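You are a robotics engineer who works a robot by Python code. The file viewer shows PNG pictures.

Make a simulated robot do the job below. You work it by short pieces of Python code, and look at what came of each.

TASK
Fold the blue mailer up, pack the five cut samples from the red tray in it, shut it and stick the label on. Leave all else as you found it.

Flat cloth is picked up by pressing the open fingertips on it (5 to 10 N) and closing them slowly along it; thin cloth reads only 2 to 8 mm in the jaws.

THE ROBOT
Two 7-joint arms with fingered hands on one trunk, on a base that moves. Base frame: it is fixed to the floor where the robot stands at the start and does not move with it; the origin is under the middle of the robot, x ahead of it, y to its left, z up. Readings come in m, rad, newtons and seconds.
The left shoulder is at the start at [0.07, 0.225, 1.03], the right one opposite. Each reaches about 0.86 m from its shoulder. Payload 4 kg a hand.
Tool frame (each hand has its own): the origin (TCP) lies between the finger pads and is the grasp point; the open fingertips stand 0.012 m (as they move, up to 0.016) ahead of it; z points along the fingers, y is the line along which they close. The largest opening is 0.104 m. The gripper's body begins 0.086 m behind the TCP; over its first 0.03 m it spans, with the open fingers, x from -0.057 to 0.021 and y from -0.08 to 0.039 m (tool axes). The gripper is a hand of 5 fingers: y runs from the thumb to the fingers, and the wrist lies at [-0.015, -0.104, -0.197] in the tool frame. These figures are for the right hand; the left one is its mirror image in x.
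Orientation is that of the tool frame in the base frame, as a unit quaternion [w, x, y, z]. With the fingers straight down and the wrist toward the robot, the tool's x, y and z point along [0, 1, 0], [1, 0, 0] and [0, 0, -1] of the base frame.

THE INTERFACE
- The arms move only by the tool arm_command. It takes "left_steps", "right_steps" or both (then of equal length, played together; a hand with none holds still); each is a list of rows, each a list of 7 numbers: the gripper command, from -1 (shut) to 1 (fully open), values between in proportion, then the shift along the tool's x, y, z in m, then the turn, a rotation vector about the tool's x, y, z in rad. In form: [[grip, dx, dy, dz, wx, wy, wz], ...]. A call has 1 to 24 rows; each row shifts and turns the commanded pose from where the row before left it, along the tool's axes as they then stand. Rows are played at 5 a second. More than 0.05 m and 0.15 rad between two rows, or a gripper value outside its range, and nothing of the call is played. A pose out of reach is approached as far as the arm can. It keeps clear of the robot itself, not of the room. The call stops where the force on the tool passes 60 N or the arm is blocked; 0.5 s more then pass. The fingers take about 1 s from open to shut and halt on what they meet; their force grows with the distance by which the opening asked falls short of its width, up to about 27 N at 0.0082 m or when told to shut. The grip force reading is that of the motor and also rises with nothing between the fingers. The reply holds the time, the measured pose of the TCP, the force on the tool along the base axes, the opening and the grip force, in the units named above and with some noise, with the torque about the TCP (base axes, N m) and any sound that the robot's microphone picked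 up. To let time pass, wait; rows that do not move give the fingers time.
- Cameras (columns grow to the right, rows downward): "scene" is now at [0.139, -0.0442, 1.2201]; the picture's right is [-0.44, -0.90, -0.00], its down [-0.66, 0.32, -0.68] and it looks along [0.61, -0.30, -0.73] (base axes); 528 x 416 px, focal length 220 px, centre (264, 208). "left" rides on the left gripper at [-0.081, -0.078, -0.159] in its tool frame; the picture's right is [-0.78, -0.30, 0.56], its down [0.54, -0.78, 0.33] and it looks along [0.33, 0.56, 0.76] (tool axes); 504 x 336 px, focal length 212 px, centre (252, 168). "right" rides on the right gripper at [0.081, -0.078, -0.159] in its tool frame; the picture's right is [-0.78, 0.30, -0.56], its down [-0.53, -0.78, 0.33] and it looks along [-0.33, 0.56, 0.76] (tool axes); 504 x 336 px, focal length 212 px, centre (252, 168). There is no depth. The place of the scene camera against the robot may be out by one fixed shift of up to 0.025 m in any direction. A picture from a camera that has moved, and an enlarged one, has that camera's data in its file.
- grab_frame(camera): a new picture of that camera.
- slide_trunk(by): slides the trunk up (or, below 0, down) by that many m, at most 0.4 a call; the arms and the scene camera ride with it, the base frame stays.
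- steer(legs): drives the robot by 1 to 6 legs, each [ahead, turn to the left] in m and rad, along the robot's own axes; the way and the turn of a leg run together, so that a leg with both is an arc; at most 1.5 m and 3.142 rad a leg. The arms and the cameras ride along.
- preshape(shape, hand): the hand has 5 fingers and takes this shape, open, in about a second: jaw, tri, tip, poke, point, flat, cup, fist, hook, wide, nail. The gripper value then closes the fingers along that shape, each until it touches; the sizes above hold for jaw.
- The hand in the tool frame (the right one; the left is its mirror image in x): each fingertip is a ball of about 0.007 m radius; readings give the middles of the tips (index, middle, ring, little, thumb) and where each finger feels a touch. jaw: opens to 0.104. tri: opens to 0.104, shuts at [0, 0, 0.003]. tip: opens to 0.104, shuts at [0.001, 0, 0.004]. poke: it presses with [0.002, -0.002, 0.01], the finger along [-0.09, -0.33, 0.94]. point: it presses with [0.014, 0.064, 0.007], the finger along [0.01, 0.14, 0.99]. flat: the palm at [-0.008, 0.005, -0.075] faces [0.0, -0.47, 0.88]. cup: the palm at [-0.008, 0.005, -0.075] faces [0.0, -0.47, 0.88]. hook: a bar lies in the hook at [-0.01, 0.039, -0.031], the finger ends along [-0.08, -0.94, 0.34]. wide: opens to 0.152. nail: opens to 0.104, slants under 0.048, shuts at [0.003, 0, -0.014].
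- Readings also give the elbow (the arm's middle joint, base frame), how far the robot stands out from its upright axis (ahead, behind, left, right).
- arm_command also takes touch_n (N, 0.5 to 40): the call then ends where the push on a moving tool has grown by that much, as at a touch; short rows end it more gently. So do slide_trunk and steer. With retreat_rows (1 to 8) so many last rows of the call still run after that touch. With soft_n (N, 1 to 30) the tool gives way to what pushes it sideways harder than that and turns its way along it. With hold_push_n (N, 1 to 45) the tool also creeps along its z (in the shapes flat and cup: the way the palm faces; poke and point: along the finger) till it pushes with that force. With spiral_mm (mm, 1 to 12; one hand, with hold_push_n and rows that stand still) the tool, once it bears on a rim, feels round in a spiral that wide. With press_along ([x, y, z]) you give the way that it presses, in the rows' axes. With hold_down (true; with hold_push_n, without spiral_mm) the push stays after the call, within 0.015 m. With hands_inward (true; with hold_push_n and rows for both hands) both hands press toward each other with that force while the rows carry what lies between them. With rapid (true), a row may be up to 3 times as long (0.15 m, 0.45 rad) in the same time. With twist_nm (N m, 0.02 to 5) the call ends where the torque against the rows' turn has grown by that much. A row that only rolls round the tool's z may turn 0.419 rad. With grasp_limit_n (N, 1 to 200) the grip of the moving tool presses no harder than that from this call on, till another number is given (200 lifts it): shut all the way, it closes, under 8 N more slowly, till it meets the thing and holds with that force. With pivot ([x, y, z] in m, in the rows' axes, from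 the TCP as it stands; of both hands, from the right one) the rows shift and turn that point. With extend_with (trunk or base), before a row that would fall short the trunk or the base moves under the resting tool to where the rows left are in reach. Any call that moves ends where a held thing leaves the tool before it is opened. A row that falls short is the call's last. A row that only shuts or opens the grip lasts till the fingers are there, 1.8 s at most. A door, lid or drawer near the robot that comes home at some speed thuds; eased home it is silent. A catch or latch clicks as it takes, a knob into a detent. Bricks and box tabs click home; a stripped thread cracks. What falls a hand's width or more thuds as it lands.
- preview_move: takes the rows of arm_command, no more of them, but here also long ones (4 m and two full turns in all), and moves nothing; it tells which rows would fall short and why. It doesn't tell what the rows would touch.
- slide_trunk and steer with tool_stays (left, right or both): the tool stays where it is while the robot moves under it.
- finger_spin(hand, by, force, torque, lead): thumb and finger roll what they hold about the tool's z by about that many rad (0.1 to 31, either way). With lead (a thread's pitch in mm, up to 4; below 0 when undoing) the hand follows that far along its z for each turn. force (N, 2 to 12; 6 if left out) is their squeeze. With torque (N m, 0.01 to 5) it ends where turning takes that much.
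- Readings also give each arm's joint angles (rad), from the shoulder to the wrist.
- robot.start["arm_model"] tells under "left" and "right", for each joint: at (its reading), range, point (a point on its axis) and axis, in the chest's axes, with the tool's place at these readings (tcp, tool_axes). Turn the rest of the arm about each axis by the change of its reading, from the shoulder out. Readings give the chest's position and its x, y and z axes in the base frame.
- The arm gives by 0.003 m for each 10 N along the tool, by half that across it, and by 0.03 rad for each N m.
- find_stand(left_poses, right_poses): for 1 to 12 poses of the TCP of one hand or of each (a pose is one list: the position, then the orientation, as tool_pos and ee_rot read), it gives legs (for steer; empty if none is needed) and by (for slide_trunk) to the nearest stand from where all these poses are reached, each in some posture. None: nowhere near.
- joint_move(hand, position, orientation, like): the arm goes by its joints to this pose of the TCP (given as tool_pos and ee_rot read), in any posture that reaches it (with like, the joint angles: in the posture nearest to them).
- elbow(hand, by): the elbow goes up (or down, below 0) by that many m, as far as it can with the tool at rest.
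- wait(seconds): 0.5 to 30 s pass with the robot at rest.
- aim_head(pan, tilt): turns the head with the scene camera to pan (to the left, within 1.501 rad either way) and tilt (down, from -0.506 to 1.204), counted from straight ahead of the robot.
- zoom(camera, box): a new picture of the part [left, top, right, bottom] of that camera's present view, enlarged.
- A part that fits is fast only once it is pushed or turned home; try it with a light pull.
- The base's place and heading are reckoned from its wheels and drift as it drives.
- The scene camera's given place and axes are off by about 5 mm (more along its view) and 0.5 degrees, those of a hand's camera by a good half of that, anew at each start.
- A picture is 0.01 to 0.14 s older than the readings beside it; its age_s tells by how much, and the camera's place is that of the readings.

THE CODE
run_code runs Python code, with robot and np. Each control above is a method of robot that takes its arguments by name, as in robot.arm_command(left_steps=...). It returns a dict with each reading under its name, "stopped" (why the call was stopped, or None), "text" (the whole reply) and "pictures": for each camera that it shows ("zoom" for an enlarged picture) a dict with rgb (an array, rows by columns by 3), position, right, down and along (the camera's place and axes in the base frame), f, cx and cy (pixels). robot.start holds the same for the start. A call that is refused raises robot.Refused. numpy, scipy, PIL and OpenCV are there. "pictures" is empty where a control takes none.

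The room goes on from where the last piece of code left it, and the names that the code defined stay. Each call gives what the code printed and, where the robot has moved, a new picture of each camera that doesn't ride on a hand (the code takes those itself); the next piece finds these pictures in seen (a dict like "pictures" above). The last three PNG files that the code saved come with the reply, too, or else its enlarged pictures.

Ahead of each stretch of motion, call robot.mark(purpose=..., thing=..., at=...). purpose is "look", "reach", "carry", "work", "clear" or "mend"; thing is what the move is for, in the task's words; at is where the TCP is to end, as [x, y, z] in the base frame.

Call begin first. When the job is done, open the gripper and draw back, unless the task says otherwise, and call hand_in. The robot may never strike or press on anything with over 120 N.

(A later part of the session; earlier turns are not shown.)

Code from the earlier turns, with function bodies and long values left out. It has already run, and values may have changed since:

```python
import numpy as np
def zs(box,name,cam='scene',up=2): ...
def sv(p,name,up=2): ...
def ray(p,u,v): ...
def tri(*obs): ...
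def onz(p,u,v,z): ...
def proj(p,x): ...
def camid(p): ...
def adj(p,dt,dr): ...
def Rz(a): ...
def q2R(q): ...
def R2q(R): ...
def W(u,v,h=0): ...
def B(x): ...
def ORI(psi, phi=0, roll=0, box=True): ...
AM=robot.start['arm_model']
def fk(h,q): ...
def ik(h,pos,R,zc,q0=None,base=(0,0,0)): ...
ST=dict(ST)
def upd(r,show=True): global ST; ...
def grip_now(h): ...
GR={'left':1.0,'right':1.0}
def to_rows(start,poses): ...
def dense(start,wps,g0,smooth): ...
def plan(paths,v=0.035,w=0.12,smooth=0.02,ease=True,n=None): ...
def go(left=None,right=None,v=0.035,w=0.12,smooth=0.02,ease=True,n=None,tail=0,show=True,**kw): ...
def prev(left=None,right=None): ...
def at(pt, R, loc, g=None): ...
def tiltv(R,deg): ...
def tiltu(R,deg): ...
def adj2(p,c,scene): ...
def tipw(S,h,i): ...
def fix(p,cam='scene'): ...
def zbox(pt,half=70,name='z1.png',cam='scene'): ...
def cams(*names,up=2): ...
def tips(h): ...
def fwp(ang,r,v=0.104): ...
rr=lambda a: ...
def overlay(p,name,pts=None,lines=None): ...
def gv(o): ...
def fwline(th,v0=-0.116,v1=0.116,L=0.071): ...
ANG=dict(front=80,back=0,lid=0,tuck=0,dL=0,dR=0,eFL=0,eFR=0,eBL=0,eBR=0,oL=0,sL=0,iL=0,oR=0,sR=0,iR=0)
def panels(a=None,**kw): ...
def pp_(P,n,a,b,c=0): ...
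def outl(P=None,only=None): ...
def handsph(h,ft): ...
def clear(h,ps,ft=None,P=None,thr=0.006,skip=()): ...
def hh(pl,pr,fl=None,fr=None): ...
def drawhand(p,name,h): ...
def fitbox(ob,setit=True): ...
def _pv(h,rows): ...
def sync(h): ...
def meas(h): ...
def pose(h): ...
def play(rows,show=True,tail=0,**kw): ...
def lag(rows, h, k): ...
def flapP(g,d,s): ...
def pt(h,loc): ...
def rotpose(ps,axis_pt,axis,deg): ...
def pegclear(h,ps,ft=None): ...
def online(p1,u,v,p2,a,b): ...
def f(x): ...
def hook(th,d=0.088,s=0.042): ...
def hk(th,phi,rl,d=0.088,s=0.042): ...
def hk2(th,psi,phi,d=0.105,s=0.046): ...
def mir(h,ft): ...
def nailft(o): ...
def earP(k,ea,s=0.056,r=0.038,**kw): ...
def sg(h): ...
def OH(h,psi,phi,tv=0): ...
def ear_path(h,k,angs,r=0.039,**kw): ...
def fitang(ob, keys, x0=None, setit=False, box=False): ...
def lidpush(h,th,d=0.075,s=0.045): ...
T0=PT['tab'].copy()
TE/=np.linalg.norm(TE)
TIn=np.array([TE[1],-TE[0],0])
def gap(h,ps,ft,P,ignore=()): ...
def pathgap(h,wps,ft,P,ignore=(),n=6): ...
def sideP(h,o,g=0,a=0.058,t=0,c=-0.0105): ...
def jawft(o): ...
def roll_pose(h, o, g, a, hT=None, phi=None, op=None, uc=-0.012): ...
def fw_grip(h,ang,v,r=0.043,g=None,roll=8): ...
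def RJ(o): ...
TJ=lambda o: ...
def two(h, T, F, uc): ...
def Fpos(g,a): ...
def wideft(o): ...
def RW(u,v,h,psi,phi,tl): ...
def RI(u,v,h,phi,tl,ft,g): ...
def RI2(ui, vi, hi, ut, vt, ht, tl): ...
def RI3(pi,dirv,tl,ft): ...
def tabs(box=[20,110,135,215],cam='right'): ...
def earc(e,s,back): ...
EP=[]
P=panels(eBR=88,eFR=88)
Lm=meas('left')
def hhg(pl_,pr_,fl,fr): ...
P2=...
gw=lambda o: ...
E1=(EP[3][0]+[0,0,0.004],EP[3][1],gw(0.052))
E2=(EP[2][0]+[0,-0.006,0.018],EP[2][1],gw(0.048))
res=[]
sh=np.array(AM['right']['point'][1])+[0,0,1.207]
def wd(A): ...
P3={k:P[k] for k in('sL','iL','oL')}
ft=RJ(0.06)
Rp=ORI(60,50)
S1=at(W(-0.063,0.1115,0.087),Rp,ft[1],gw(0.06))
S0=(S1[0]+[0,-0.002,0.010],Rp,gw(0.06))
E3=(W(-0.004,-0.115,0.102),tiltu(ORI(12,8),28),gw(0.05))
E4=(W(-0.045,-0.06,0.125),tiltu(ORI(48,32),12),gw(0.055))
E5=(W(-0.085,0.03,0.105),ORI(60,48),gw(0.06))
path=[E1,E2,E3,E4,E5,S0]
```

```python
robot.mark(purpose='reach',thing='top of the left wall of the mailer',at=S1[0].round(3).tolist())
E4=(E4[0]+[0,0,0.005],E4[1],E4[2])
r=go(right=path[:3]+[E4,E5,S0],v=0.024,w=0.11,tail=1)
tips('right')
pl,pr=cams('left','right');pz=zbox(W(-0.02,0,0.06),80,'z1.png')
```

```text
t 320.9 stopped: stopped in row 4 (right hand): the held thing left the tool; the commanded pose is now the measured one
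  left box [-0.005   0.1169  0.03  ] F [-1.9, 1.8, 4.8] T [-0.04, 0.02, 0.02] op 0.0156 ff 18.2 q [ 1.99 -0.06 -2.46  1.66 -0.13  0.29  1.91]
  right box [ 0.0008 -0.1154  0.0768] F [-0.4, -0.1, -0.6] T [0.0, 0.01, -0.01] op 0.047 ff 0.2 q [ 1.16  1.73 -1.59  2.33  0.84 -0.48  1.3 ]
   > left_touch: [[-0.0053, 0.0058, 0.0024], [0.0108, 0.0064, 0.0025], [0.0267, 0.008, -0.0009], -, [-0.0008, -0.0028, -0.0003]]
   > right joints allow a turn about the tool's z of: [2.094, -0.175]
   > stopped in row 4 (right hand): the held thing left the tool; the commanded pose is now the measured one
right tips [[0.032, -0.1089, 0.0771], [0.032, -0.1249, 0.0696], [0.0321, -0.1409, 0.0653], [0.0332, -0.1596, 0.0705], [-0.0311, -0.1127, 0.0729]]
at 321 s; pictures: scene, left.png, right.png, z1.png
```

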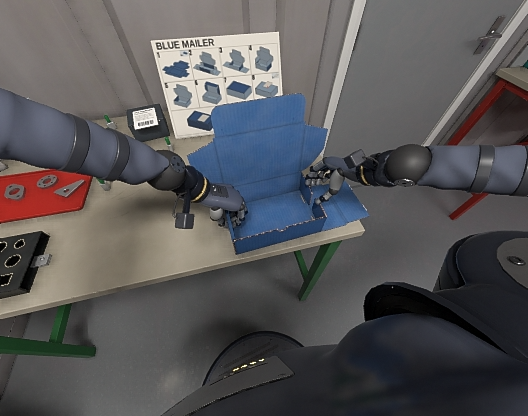

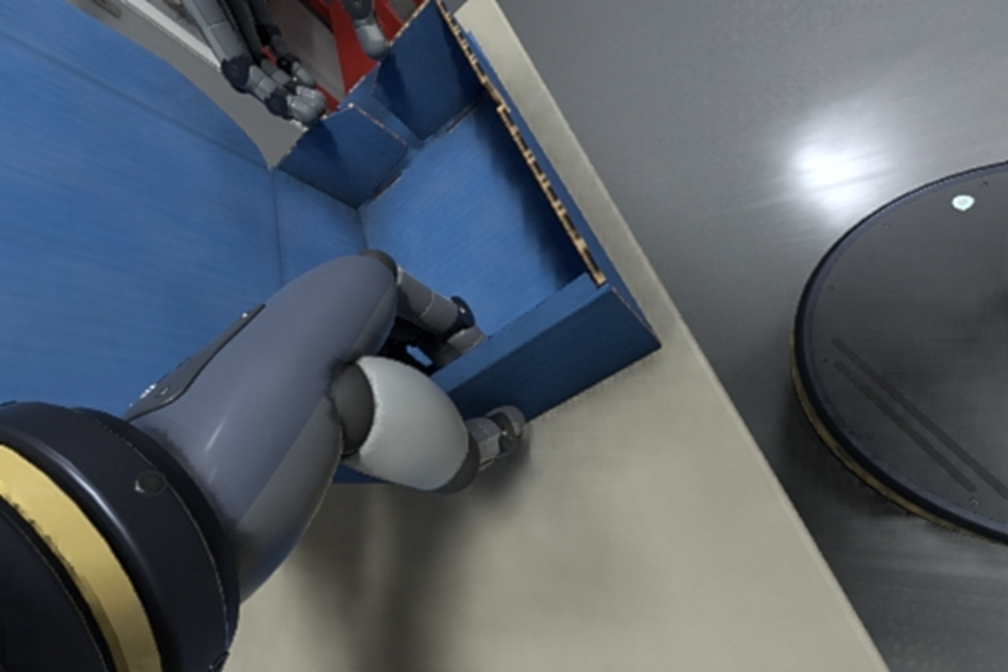

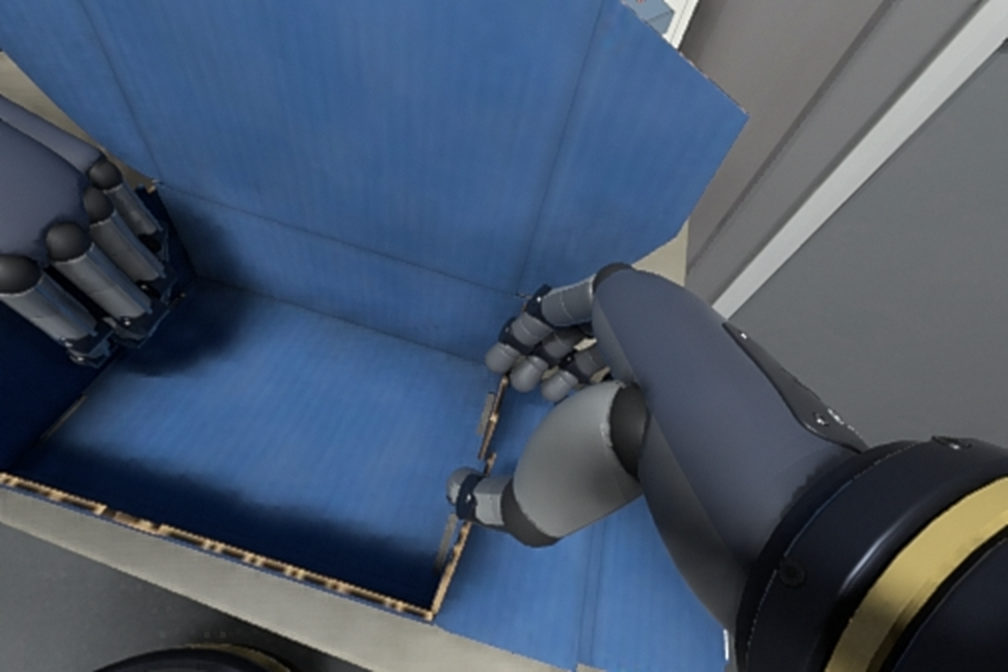

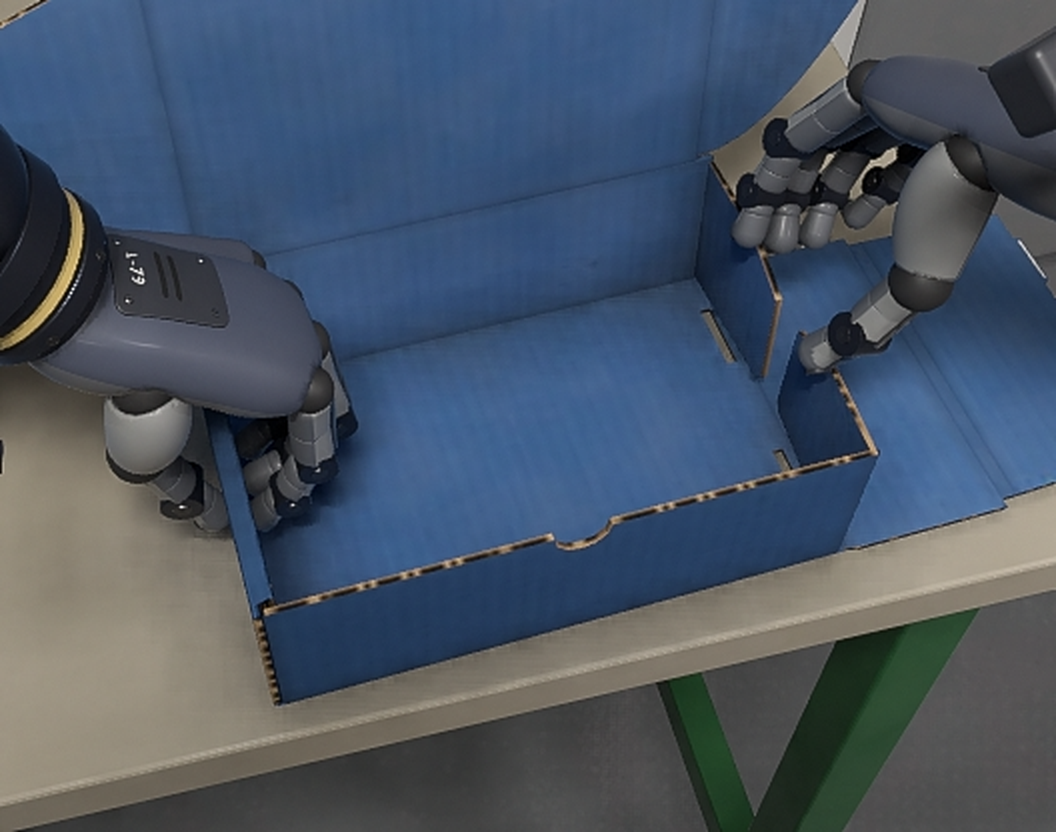

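```python
GR['right']=gw(0.048)
r=go(right=[E3,E4,E5,S0],v=0.026,w=0.11,tail=1)
tips('right')
pl,pr=cams('left','right');pz=zbox(W(-0.055,0.11,0.06),35,'z1.png')
```

```text
t 325.4 stopped: None
  left box [-0.005   0.1164  0.0302] F [0.0, 0.5, 4.6] T [-0.03, 0.04, -0.05] op 0.0132 ff 17.8 q [ 1.99 -0.06 -2.46  1.66 -0.13  0.29  1.91]
  right box [-0.0852  0.0913  0.0711] F [-0.4, 0.7, -0.6] T [0.0, 0.0, -0.02] op 0.0583 ff 0.0 q [ 1.32  1.23 -2.36  2.36  1.54  0.72 -0.7 ]
   > left_touch: [[-0.006, 0.006, 0.0028], [0.0106, 0.0058, 0.0023], [0.0277, 0.0055, -0.001], -, [-0.0004, -0.0039, 0.0008]]
   > right joints allow a turn about the tool's z of: [0.698, -3.142]
right tips [[-0.0775, 0.1163, 0.0965], [-0.0619, 0.1089, 0.0973], [-0.0499, 0.0978, 0.0988], [-0.0397, 0.0845, 0.1094], [-0.0958, 0.0721, 0.0406]]
at 325 s; pictures: scene, left.png, right.png, z1.png
```

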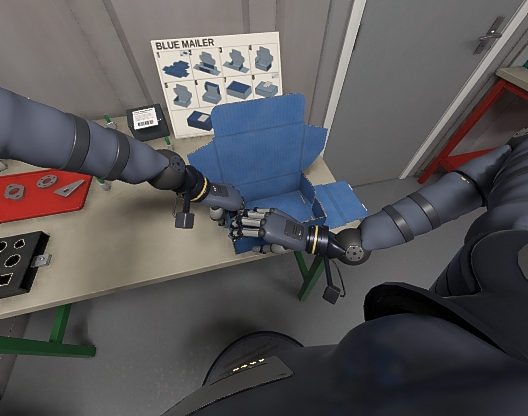

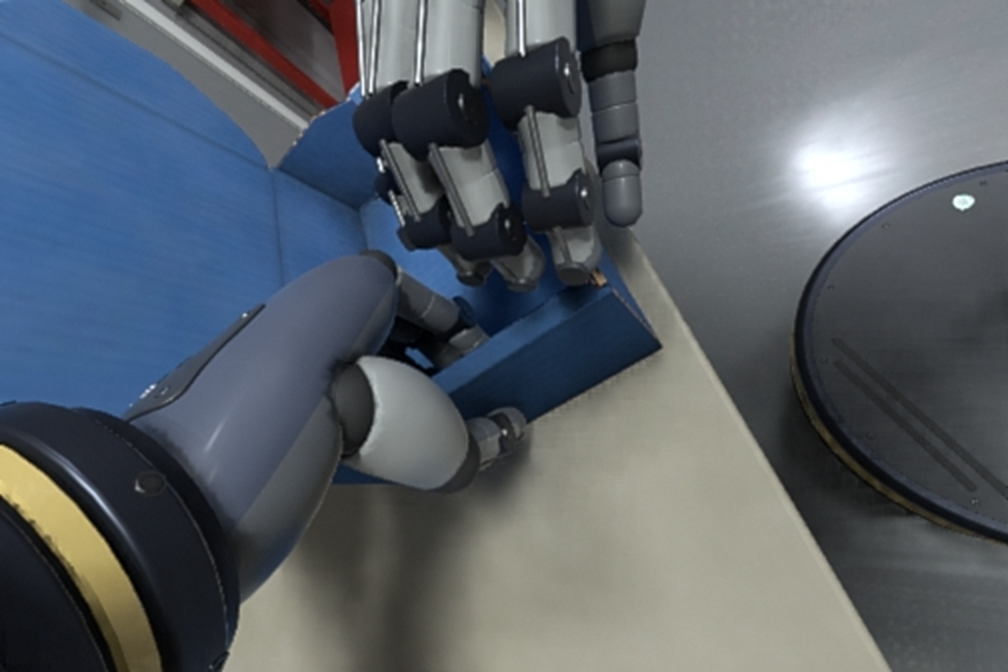

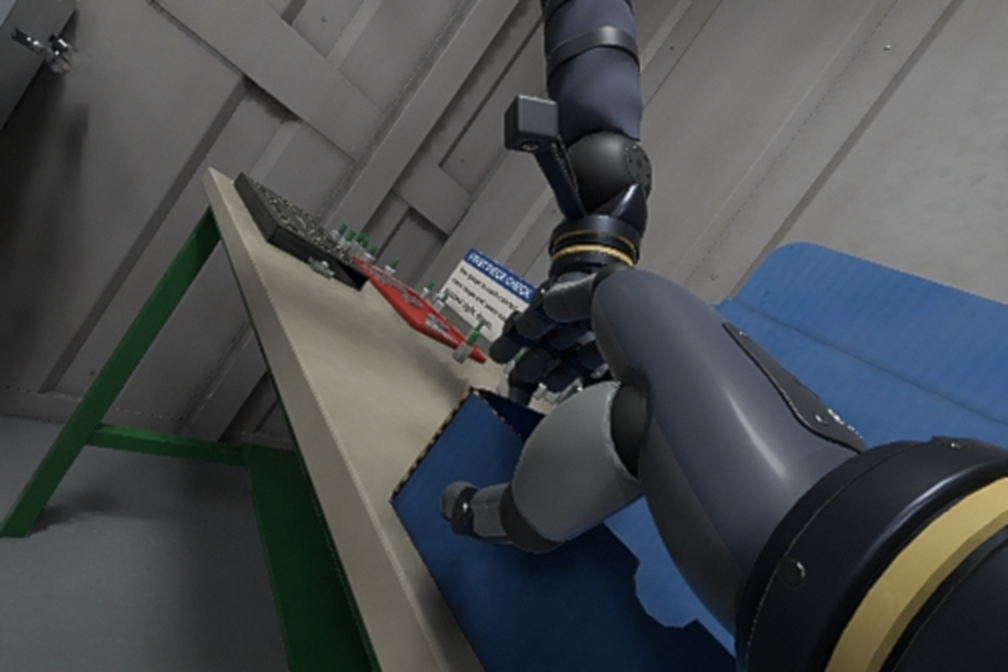

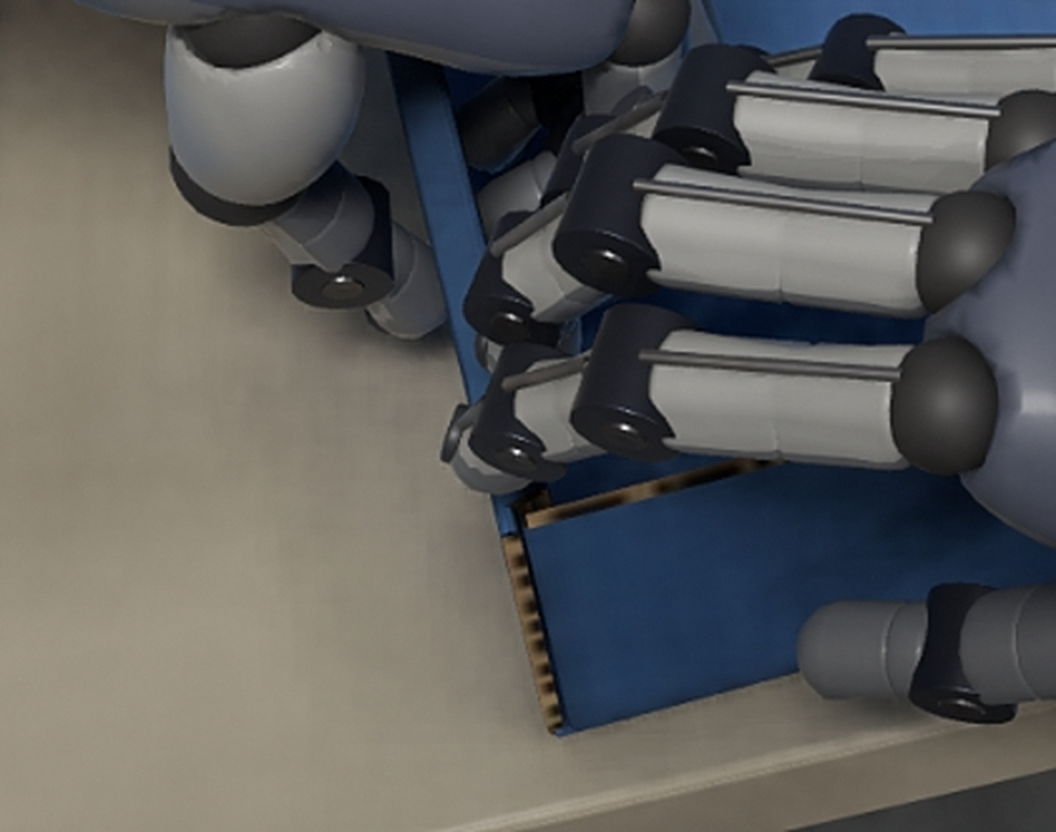

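```python
print(B(tri((pl,587/2,276/2),(pz,545/2,487/2))[0]))
robot.mark(purpose='work',thing='top of the left wall of the mailer (tabs into slots)',at=S1[0].round(3).tolist())
ft=ST['right_fingertips']
Sa=at(W(-0.061,0.1125,0.087),Rp,ft[1],GR['right']);Sb=(Sa[0]+[0,0.001,-0.012],Rp,GR['right'])
GR['left']=-1;L0=pose('left')
r=go(right=[Sa,Sb],left=[(L0[0]+[0,0,-0.002],L0[1],-1)],n=7,ease=False,tail=2,grasp_limit_n=10)
tips('right')
z2=zs([250,110,340,190],'z2.png','left')
```

```text
[-0.07364095  0.11065733  0.07434972]
t 327.7 stopped: None
  left box [-0.004   0.1166  0.0289] F [1.0, -1.0, 6.9] T [-0.05, -0.02, -0.03] op 0.0099 ff 10.3 q [ 1.96 -0.02 -2.41  1.66 -0.36  0.3   2.09]
  right box [-0.0847  0.0946  0.052 ] F [-0.7, -1.0, 8.1] T [0.14, -0.23, 0.0] op 0.0623 ff 0.1 q [ 1.1   1.22 -2.16  2.3   1.49  0.7  -0.69]
   > left_mean force: [0.76, -0.84, 6.99]
   > left_touch: [[-0.0059, 0.0069, 0.0041], [0.011, 0.0064, 0.0033], [0.0269, 0.0061, -0.0012], [0.0424, 0.0044, -0.0108], [-0.0001, -0.0037, 0.0019]]
   > right_mean force: [-1.44, -1.91, 6.2]
   > right_touch: [-, [-0.012, 0.0358, 0.0059], -, -, -]
   > left joints allow a turn about the tool's z of: [1.745, -0.349]
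   > right joints allow a turn about the tool's z of: [1.047, -3.316]
right tips [[-0.0762, 0.1218, 0.0773], [-0.0609, 0.1137, 0.0804], [-0.0496, 0.101, 0.08], [-0.0395, 0.0876, 0.0905], [-0.0952, 0.0758, 0.0212]]
at 328 s; pictures: scene, z2.png
```

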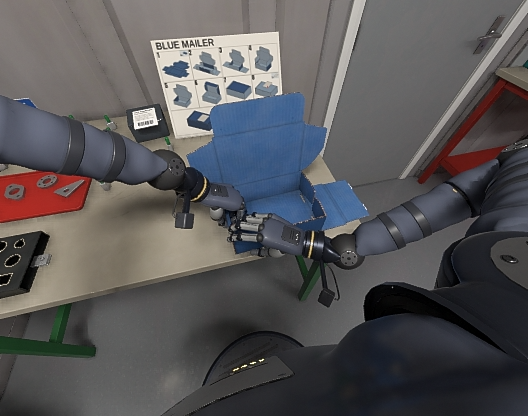

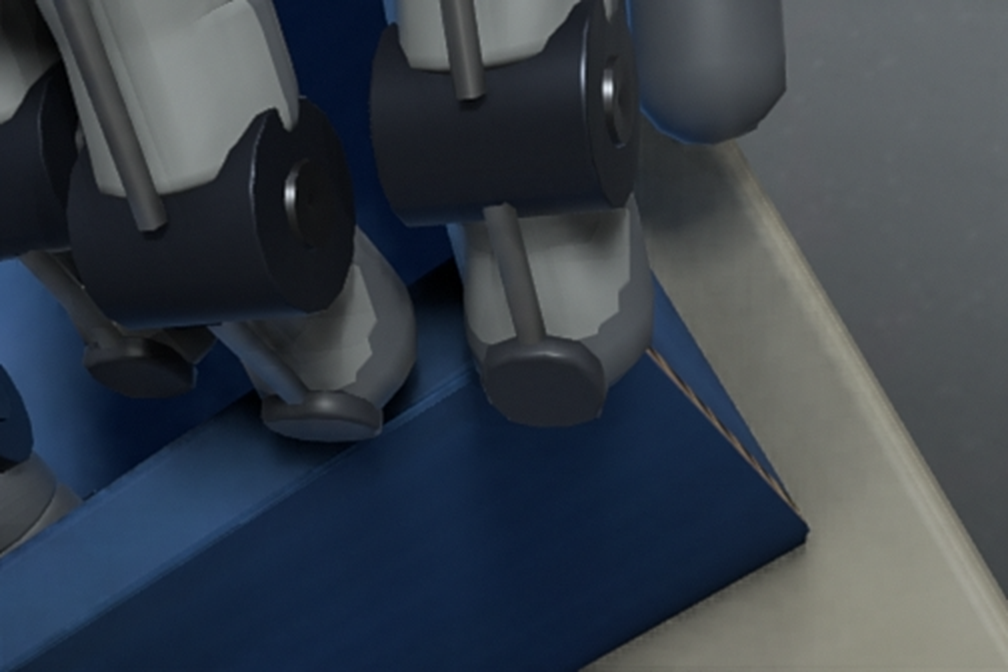

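```python
Sc=(Sb[0]+[0,-0.003,-0.008],Rp,GR['right'])
r=go(right=[Sc],n=4,ease=False,tail=2)
tips('right')
z2=zs([250,110,340,190],'z2.png','left');pz=zbox(W(-0.07,0.11,0.06),20,'z1.png')
```

```text
t 329.4 stopped: None
  left box [-0.0041  0.1167  0.0286] F [1.5, -1.9, 5.1] T [0.0, 0.03, -0.07] op 0.0096 ff 10.0 q [ 1.95 -0.02 -2.41  1.66 -0.36  0.3   2.09]
  right box [-0.0863  0.0951  0.0503] F [-1.6, 1.6, 15.6] T [0.21, -0.43, 0.03] op 0.0627 ff 0.1 q [ 1.09  1.22 -2.16  2.28  1.44  0.72 -0.67]
   > left_mean force: [1.1, -2.03, 4.82]
   > left_touch: [[-0.0053, 0.0054, 0.0039], [0.0106, 0.0063, 0.003], [0.0271, 0.0066, -0.0002], [0.0426, 0.0054, -0.0124], [0.0001, -0.0039, 0.0019]]
   > right_mean force: [-1.5, 1.04, 15.55]
   > right_touch: [[0.0023, 0.0345, 0.0048], [-0.0115, 0.0371, 0.0057], -, -, -]
   > right joints allow a turn about the tool's z of: [1.222, -3.316]
right tips [[-0.0778, 0.1219, 0.0774], [-0.0619, 0.1145, 0.0798], [-0.0516, 0.1014, 0.0788], [-0.0415, 0.088, 0.0893], [-0.0962, 0.0765, 0.0192]]
at 330 s; pictures: scene, z2.png, z1.png
```

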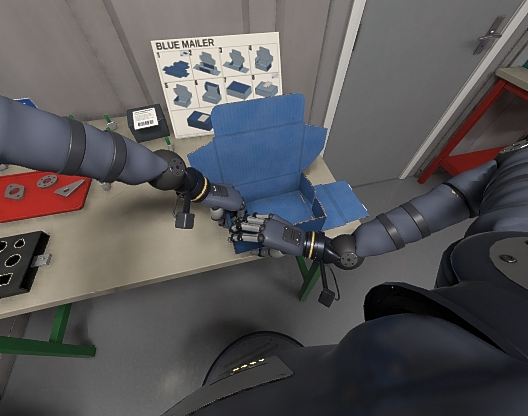

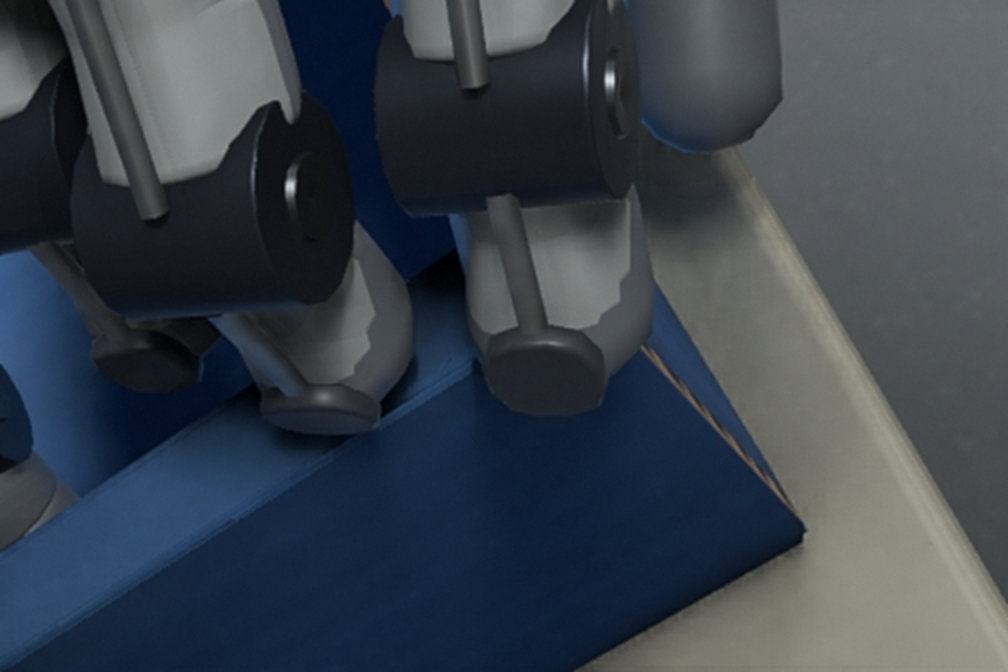

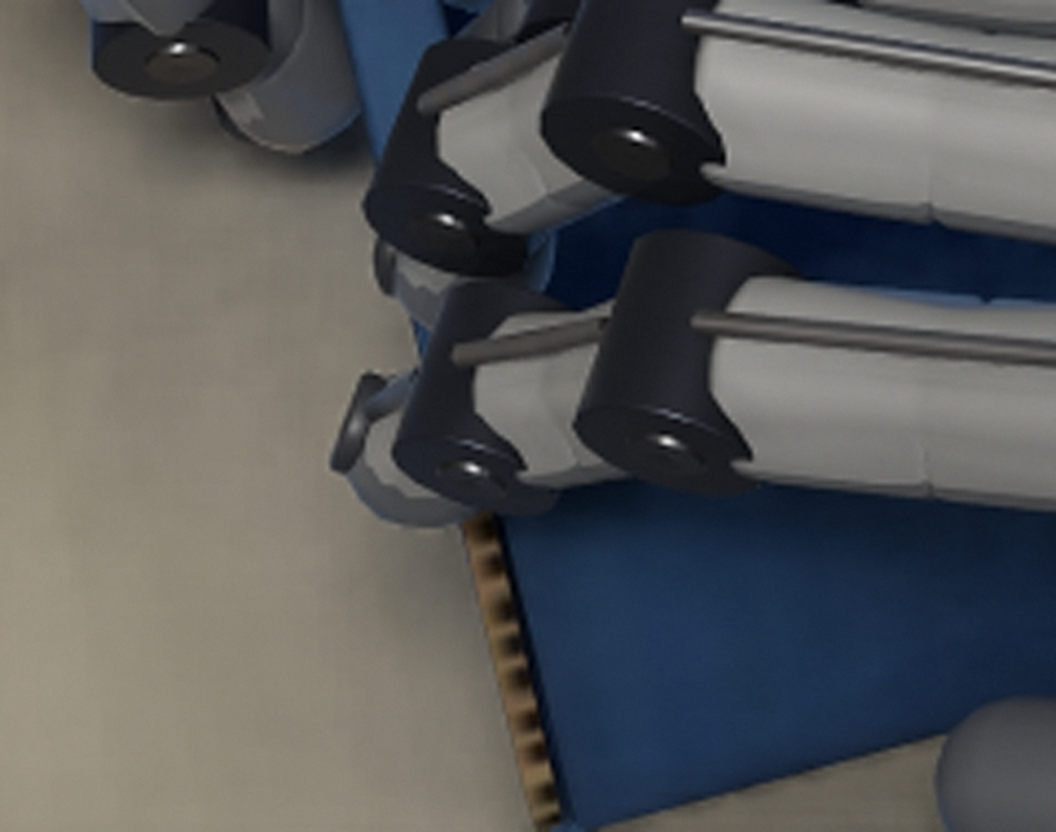

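```python
L0=pose('left')
Sd=(Sc[0]+[0,-0.004,-0.002],Rp,GR['right'])
r=go(right=[Sd],left=[(L0[0]+[0,0,0.002],L0[1],-1)],n=4,ease=False,tail=3,grasp_limit_n=2.5)
tips('right');tips('left');print([k for k in r if 'sound' in k or 'hear' in k])
z2=zs([200,110,340,203],'z2.png','left');pz=zbox(W(-0.02,0.10,0.04),25,'z1.png')
```

```text
t 331.8 stopped: None
  left box [-0.0051  0.1165  0.0272] F [-0.2, -3.5, 1.0] T [0.01, 0.02, -0.04] op 0.0108 ff 2.3 q [ 1.95 -0.02 -2.42  1.66 -0.36  0.3   2.09]
  right box [-0.0831  0.0924  0.0499] F [0.8, 6.5, 20.2] T [0.21, -0.45, 0.2] op 0.0609 ff 0.1 q [ 1.09  1.22 -2.16  2.27  1.42  0.72 -0.65]
   > left_mean force: [0.57, -2.89, 0.81]
   > left_touch: [[-0.0063, 0.0059, 0.0036], [0.0121, 0.0077, 0.0041], -, [0.0425, 0.0061, -0.0124], [0.0001, -0.003, 0.0022]]
   > right_mean force: [0.92, 7.21, 19.15]
   > right_touch: [[0.0036, 0.0343, 0.0062], [-0.0134, 0.0364, 0.0087], -, -, -]
   > left joints allow a turn about the tool's z of: [1.745, -0.349]
   > right joints allow a turn about the tool's z of: [1.222, -3.316]
   > heard: click, click
right tips [[-0.0762, 0.1193, 0.0768], [-0.0604, 0.1117, 0.079], [-0.0485, 0.0987, 0.0786], [-0.0385, 0.0852, 0.0891], [-0.0929, 0.0739, 0.0187]]
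left tips [[-0.011, 0.1044, 0.0227], [0.006, 0.104, 0.0222], [0.0222, 0.1017, 0.0267], [0.0369, 0.1053, 0.0382], [-0.005, 0.1266, 0.0261]]
['heard']
at 332 s; pictures: scene, z2.png, z1.png
```

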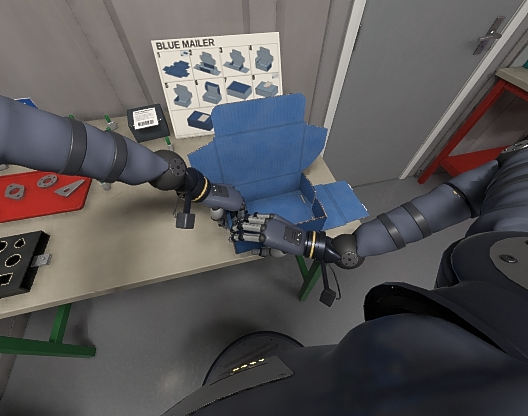

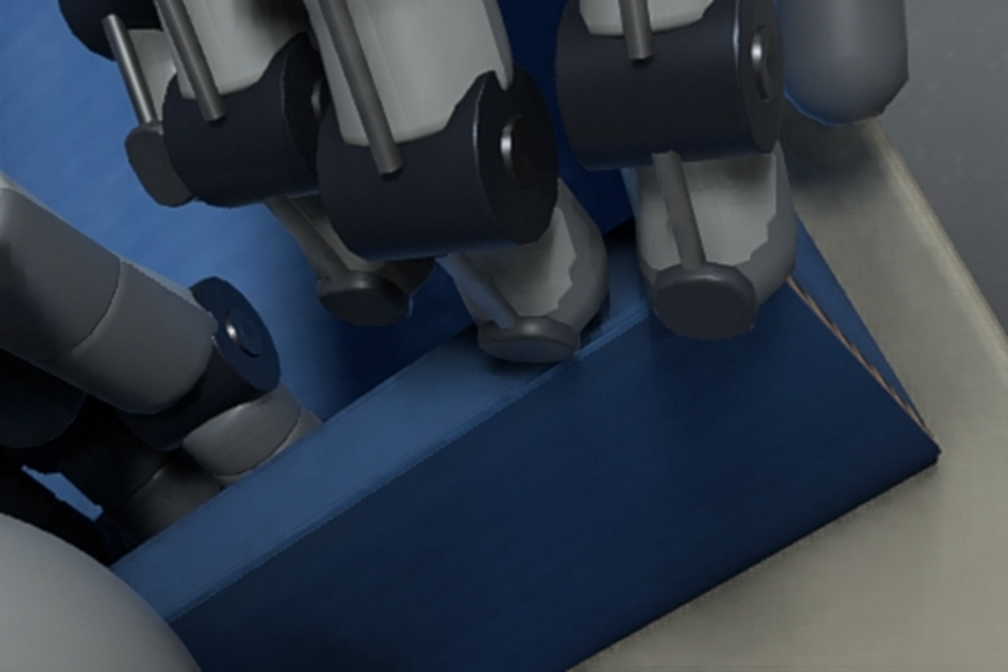

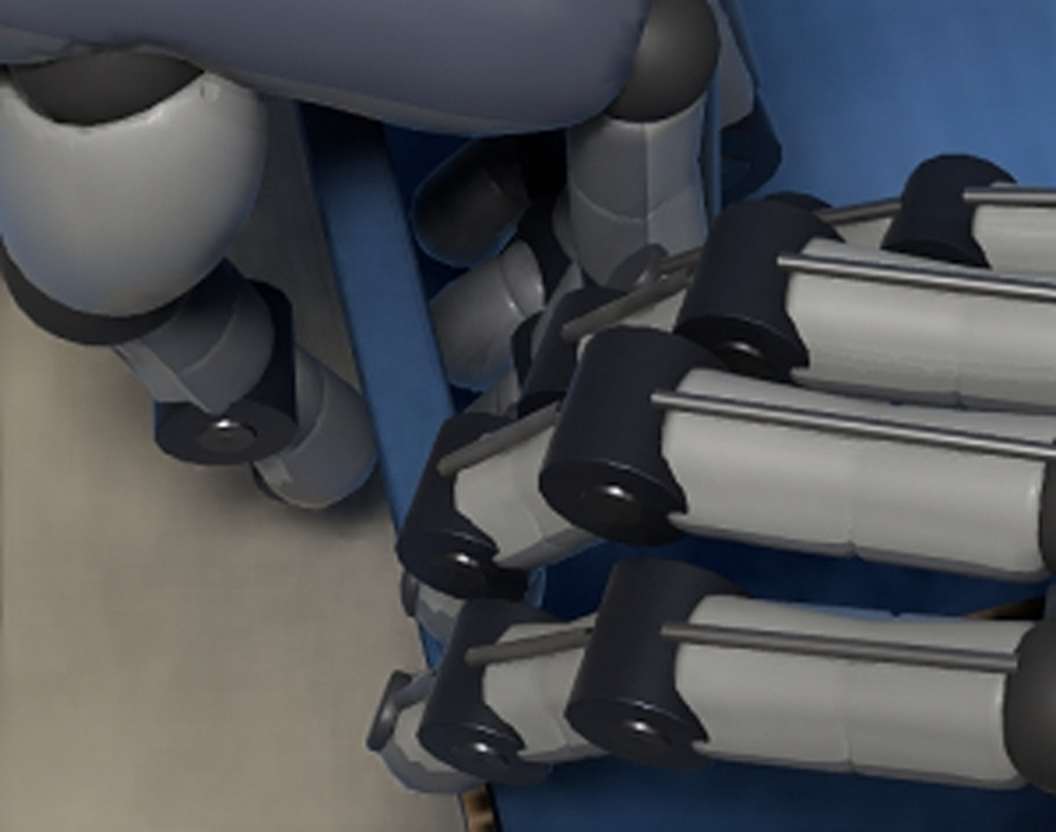

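```python
pz=zbox(W(0.0,-0.16,0.02),60,'z1.png');overlay(pz,'z1.png',lines=outl(panels(eBR=88,eFR=86))+[[T0,T0+0.4*TIn],[T0,T0+0.2*TE]])
ANG.update(eBR=88,eFR=86,sL=90,iL=90,front=91,back=88)
P=panels()
for t in(-0.0707,0,0.0707):
    X=pp_(P,'iR',0.0712,t);print(X.round(3),'overhang',round(-(X-T0)@TE,4),'front',round((X-T0)@TIn,3))
print(T0,TE,TIn)
```

```text
[ 0.317 -0.46   0.863] overhang 0.0342 front 0.038
[ 0.387 -0.47   0.863] overhang 0.0304 front 0.109
[ 0.457 -0.479  0.863] overhang 0.0267 front 0.18
[ 0.28531528 -0.41983056  0.86335028] [0.18499649 0.98273918 0.        ] [ 0.98273918 -0.18499649  0.        ]
at 332 s; pictures: z1.png
```

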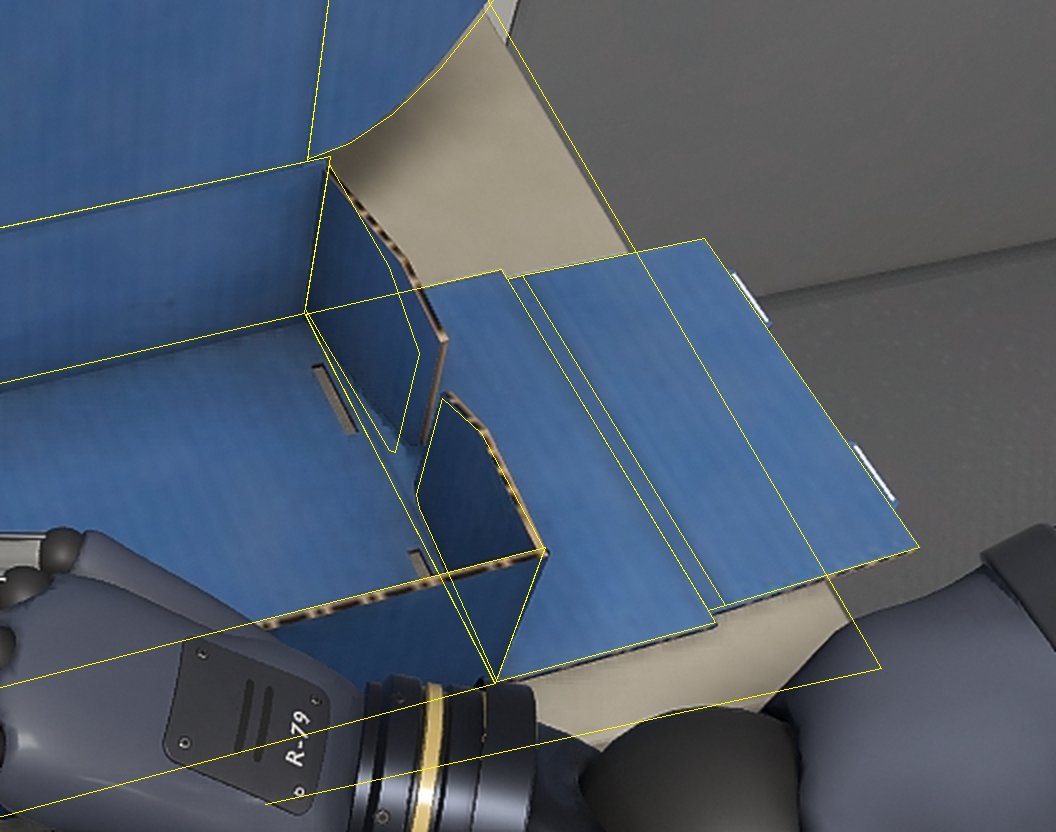

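```python
fo=RJ(0.104)
def RL(o,g,a,t,psi,phi,op=0.104,c=-0.0105,fi=0):
    X,P=sideP('right',o,g,a,t,c);ft=RJ(op);return at(X,ORI(psi,phi),ft[fi],gw(op)),P,ft
for a,c in((0.056,-0.016),(0.056,-0.02),(0.085,-0.02)):
    A,P,ft=RL(0,0,a,-0.018,60,50,c=c);q,e,m,el=ik('right',A[0],A[1],1.207,ST['right_joint angles'])
    print(a,c,B(A[0]).round(3),clear('right',A,ft,{k:P[k] for k in P},0.01).replace('table','T')[:120],gap('right',A,ft,{'base':P['base']}),round(e,2),round(m,2),round(wd(A),3))
for o,psi,phi,c in((10,62,50,-0.0135),(25,68,46,-0.0115),(45,78,40,-0.0105),(68,86,35,-0.0105),(90,90,32,-0.0105)):
    A,P,ft=RL(o,0,0.054,-0.015,psi,phi,c=c);q,e,m,el=ik('right',A[0],A[1],1.207,q)
    print(o,B(A[0]).round(3),' '.join(x for x in clear('right',A,ft,P,0.006).split() if not x.startswith('table')),gap('right',A,ft,{'base':P['base']}),round(e,2),round(m,2))
P=panels()
LP=(W(-0.008,0.046,0.010),OH('left',-90,0),gv(0.045))
print(clear('left',LP,jawft(0.045),P,0.015),ik('left',LP[0],LP[1],1.207,ST['left_joint angles'])[:3])
```

```text
0.056 -0.016 [-0.033 -0.292 -0.059] iR/idx:-1 iR/idxT:6 iR/mid:-7 iR/midT:7 iR/ring:3 iR/ringT:4 T/idx:-20 T/mid:-21 T/ring:-17 T/lit:-7 T/thumb:-111 T/palm (9, 'table/idx') 0.01 0.49 0.592
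0.056 -0.02 [-0.033 -0.292 -0.063] iR/idx:2 iR/mid:-6 iR/ring:6 iR/ringT:8 T/idx:-24 T/mid:-25 T/ring:-21 T/lit:-11 T/thumb:-115 T/palm:-23 T/wrist:-55 T/c (9, 'table/idx') 0.01 0.48 0.594
0.085 -0.02 [-0.033 -0.321 -0.063] T/idx:-24 T/mid:-25 T/ring:-21 T/lit:-11 T/thumb:-115 T/palm:-23 T/wrist:-55 T/cam:-41 (38, 'table/idx') 0.02 0.36 0.615
10 [-0.029 -0.291 -0.033] iR/idx:-1 iR/idxT:4 iR/mid:-6 iR/midT:5 iR/ring:3 iR/ringT:4 (13, 'table/idx') 0.01 0.49
25 [-0.026 -0.286  0.007] iR/idx:1 iR/idxT:2 iR/mid:-6 iR/midT:5 iR/ring:3 iR/ringT:5 (43, 'table/idx') 0.01 0.52
45 [-0.019 -0.267  0.053] iR/idx:1 iR/idxT:1 iR/mid:-5 iR/midT:3 iR/ring:4 iR/ringT:4 (68, 'table/thumb') 0.01 0.54
68 [-0.013 -0.227  0.091] iR/idx:3 iR/idxT:1 iR/mid:-1 iR/midT:1 iR/ring:4 iR/ringT:2 (62, 'table/thumb') 0.01 0.6
90 [-0.009 -0.178  0.107] iR/idx:4 iR/idxT:0 iR/mid:1 iR/midT:-0 iR/ring:4 iR/ringT:1 (70, 'table/thumb') 0.0 0.69
base/idx:3 base/idxT:-1 base/mid:2 base/midT:-1 base/ring:7 base/ringT:3 base/thumb:5 base/thumbT:0 iL/thumb:10 table/idx:2 table/mid:2 table/ring:6 table/thumb:3 (array([ 1.01708318,  0.09982435, -1.31413783,  1.52262281, -1.87551792,
        1.11712501,  2.70411935]), np.float64(0.019777894789296188), np.float64(0.29785064917536364))
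at 332 s; pictures: none, as the robot has not moved
```

```python
P=panels()
U0=RL(0,0,0.088,-0.018,60,50,c=-0.018)[0]
R0_=pose('right');Rm=meas('right')
Rpath=[(W(-0.092,0.075,0.075),Rp,gw(0.062)),(W(-0.105,-0.08,0.085),ORI(62,48),gw(0.07)),(W(-0.09,-0.25,0.075),ORI(62,48),gw(0.09)),(W(-0.05,-0.335,0.0),Rp,gw(0.104)),U0]
print(pathgap('right',[Rm]+Rpath,RJ(0.075),P),pathgap('right',Rpath[2:],RJ(0.104),P),[round(wd(x),2) for x in Rpath])
Lpath=[(W(-0.005,0.1165,0.045),OH('left',-90,0),gv(0.04)),(W(-0.006,0.114,0.105),OH('left',-90,4),gv(0.045)),(W(-0.008,0.05,0.105),OH('left',-90,4),gv(0.045)),(W(-0.008,0.046,0.06),OH('left',-90,0),gv(0.045)),(W(-0.008,0.046,0.016),OH('left',-90,0),gv(0.045))]
print(pathgap('left',Lpath,jawft(0.045),P))
prev(left=Lpath,right=Rpath)
```

```text
[(-3, 'sL/mid'), (18, 'front/thumb'), (31, 'front/thumb'), (35, 'iR/thumb'), (22, 'iR/idx')] [(38, 'iR/thumb'), (12, 'iR/idx')] [np.float64(0.28), np.float64(0.33), np.float64(0.47), np.float64(0.59), np.float64(0.62)]
[(13, 'iL/mid'), (14, 'sL/thumb'), (10, 'iL/thumb'), (5, 'base/mid')]
every row is in reach
left fingertips at the last pose, as now bent (base frame): [[0.414, -0.168, 0.881], [0.431, -0.171, 0.881], [0.446, -0.175, 0.885], [0.462, -0.173, 0.897], [0.423, -0.147, 0.883]]
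right fingertips at the last pose, as now bent (base frame): [[0.358, -0.495, 0.828], [0.373, -0.503, 0.83], [0.384, -0.518, 0.83], [0.391, -0.533, 0.84], [0.334, -0.538, 0.771]]
at 332 s; pictures: scene
```

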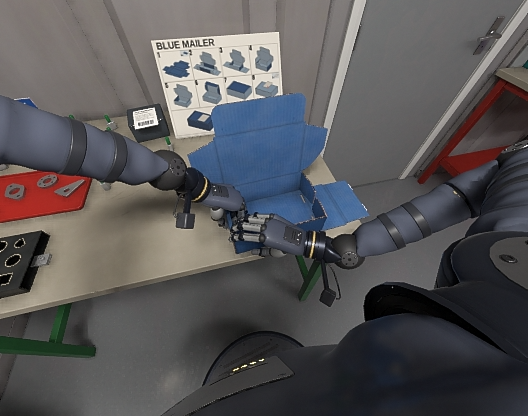

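```python
robot.mark(purpose='reach',thing='right side flap of the mailer; left hand to hold the floor',at=U0[0].round(3).tolist())
up=(W(-0.084,0.091,0.062),Rp,GR['right'])
rr=plan({'right':[up]+Rpath},v=0.03,w=0.11,smooth=0.012)['right']
GR['left']=gv(0.004)
rl=plan({'left':Lpath},v=0.016,w=0.1,smooth=0.015)['left']
GR['left']=-1
rows=lag({'left':rl,'right':rr},'left',3);print(len(rl),len(rr))
r=play(rows,grasp_limit_n=20)
tips('right');tips('left')
pl,pr=cams('left','right');pz=zbox(W(0,-0.08,0.03),95,'z1.png')
```

```text
16 20
t 336.9 stopped: None
  left box [-0.0077  0.0456  0.0222] F [0.3, -0.2, 0.2] T [-0.01, 0.01, -0.04] op 0.0432 ff 0.1 q [ 1.79 -0.06 -2.24  1.54 -0.73  0.32  2.4 ]
  right box [-0.0328 -0.3232 -0.0618] F [0.0, -0.3, 1.2] T [-0.01, 0.03, -0.01] op 0.1022 ff 0.0 q [ 0.66  1.18 -2.09  0.68  0.85  1.79  0.55]
   > left joints allow a turn about the tool's z of: [1.396, -0.349]
   > right joints allow a turn about the tool's z of: [2.094, -0.524]
right tips [[-0.0187, -0.2873, -0.0239], [-0.003, -0.2932, -0.0193], [0.0101, -0.3039, -0.0169], [0.0144, -0.3261, -0.0093], [-0.0516, -0.3551, -0.1088]]
left tips [[-0.0134, 0.0166, 0.0184], [0.004, 0.0154, 0.0182], [0.0196, 0.0153, 0.0221], [0.0341, 0.0143, 0.0344], [-0.0082, 0.0756, 0.0198]]
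at 337 s; pictures: scene, left.png, right.png, z1.png
```

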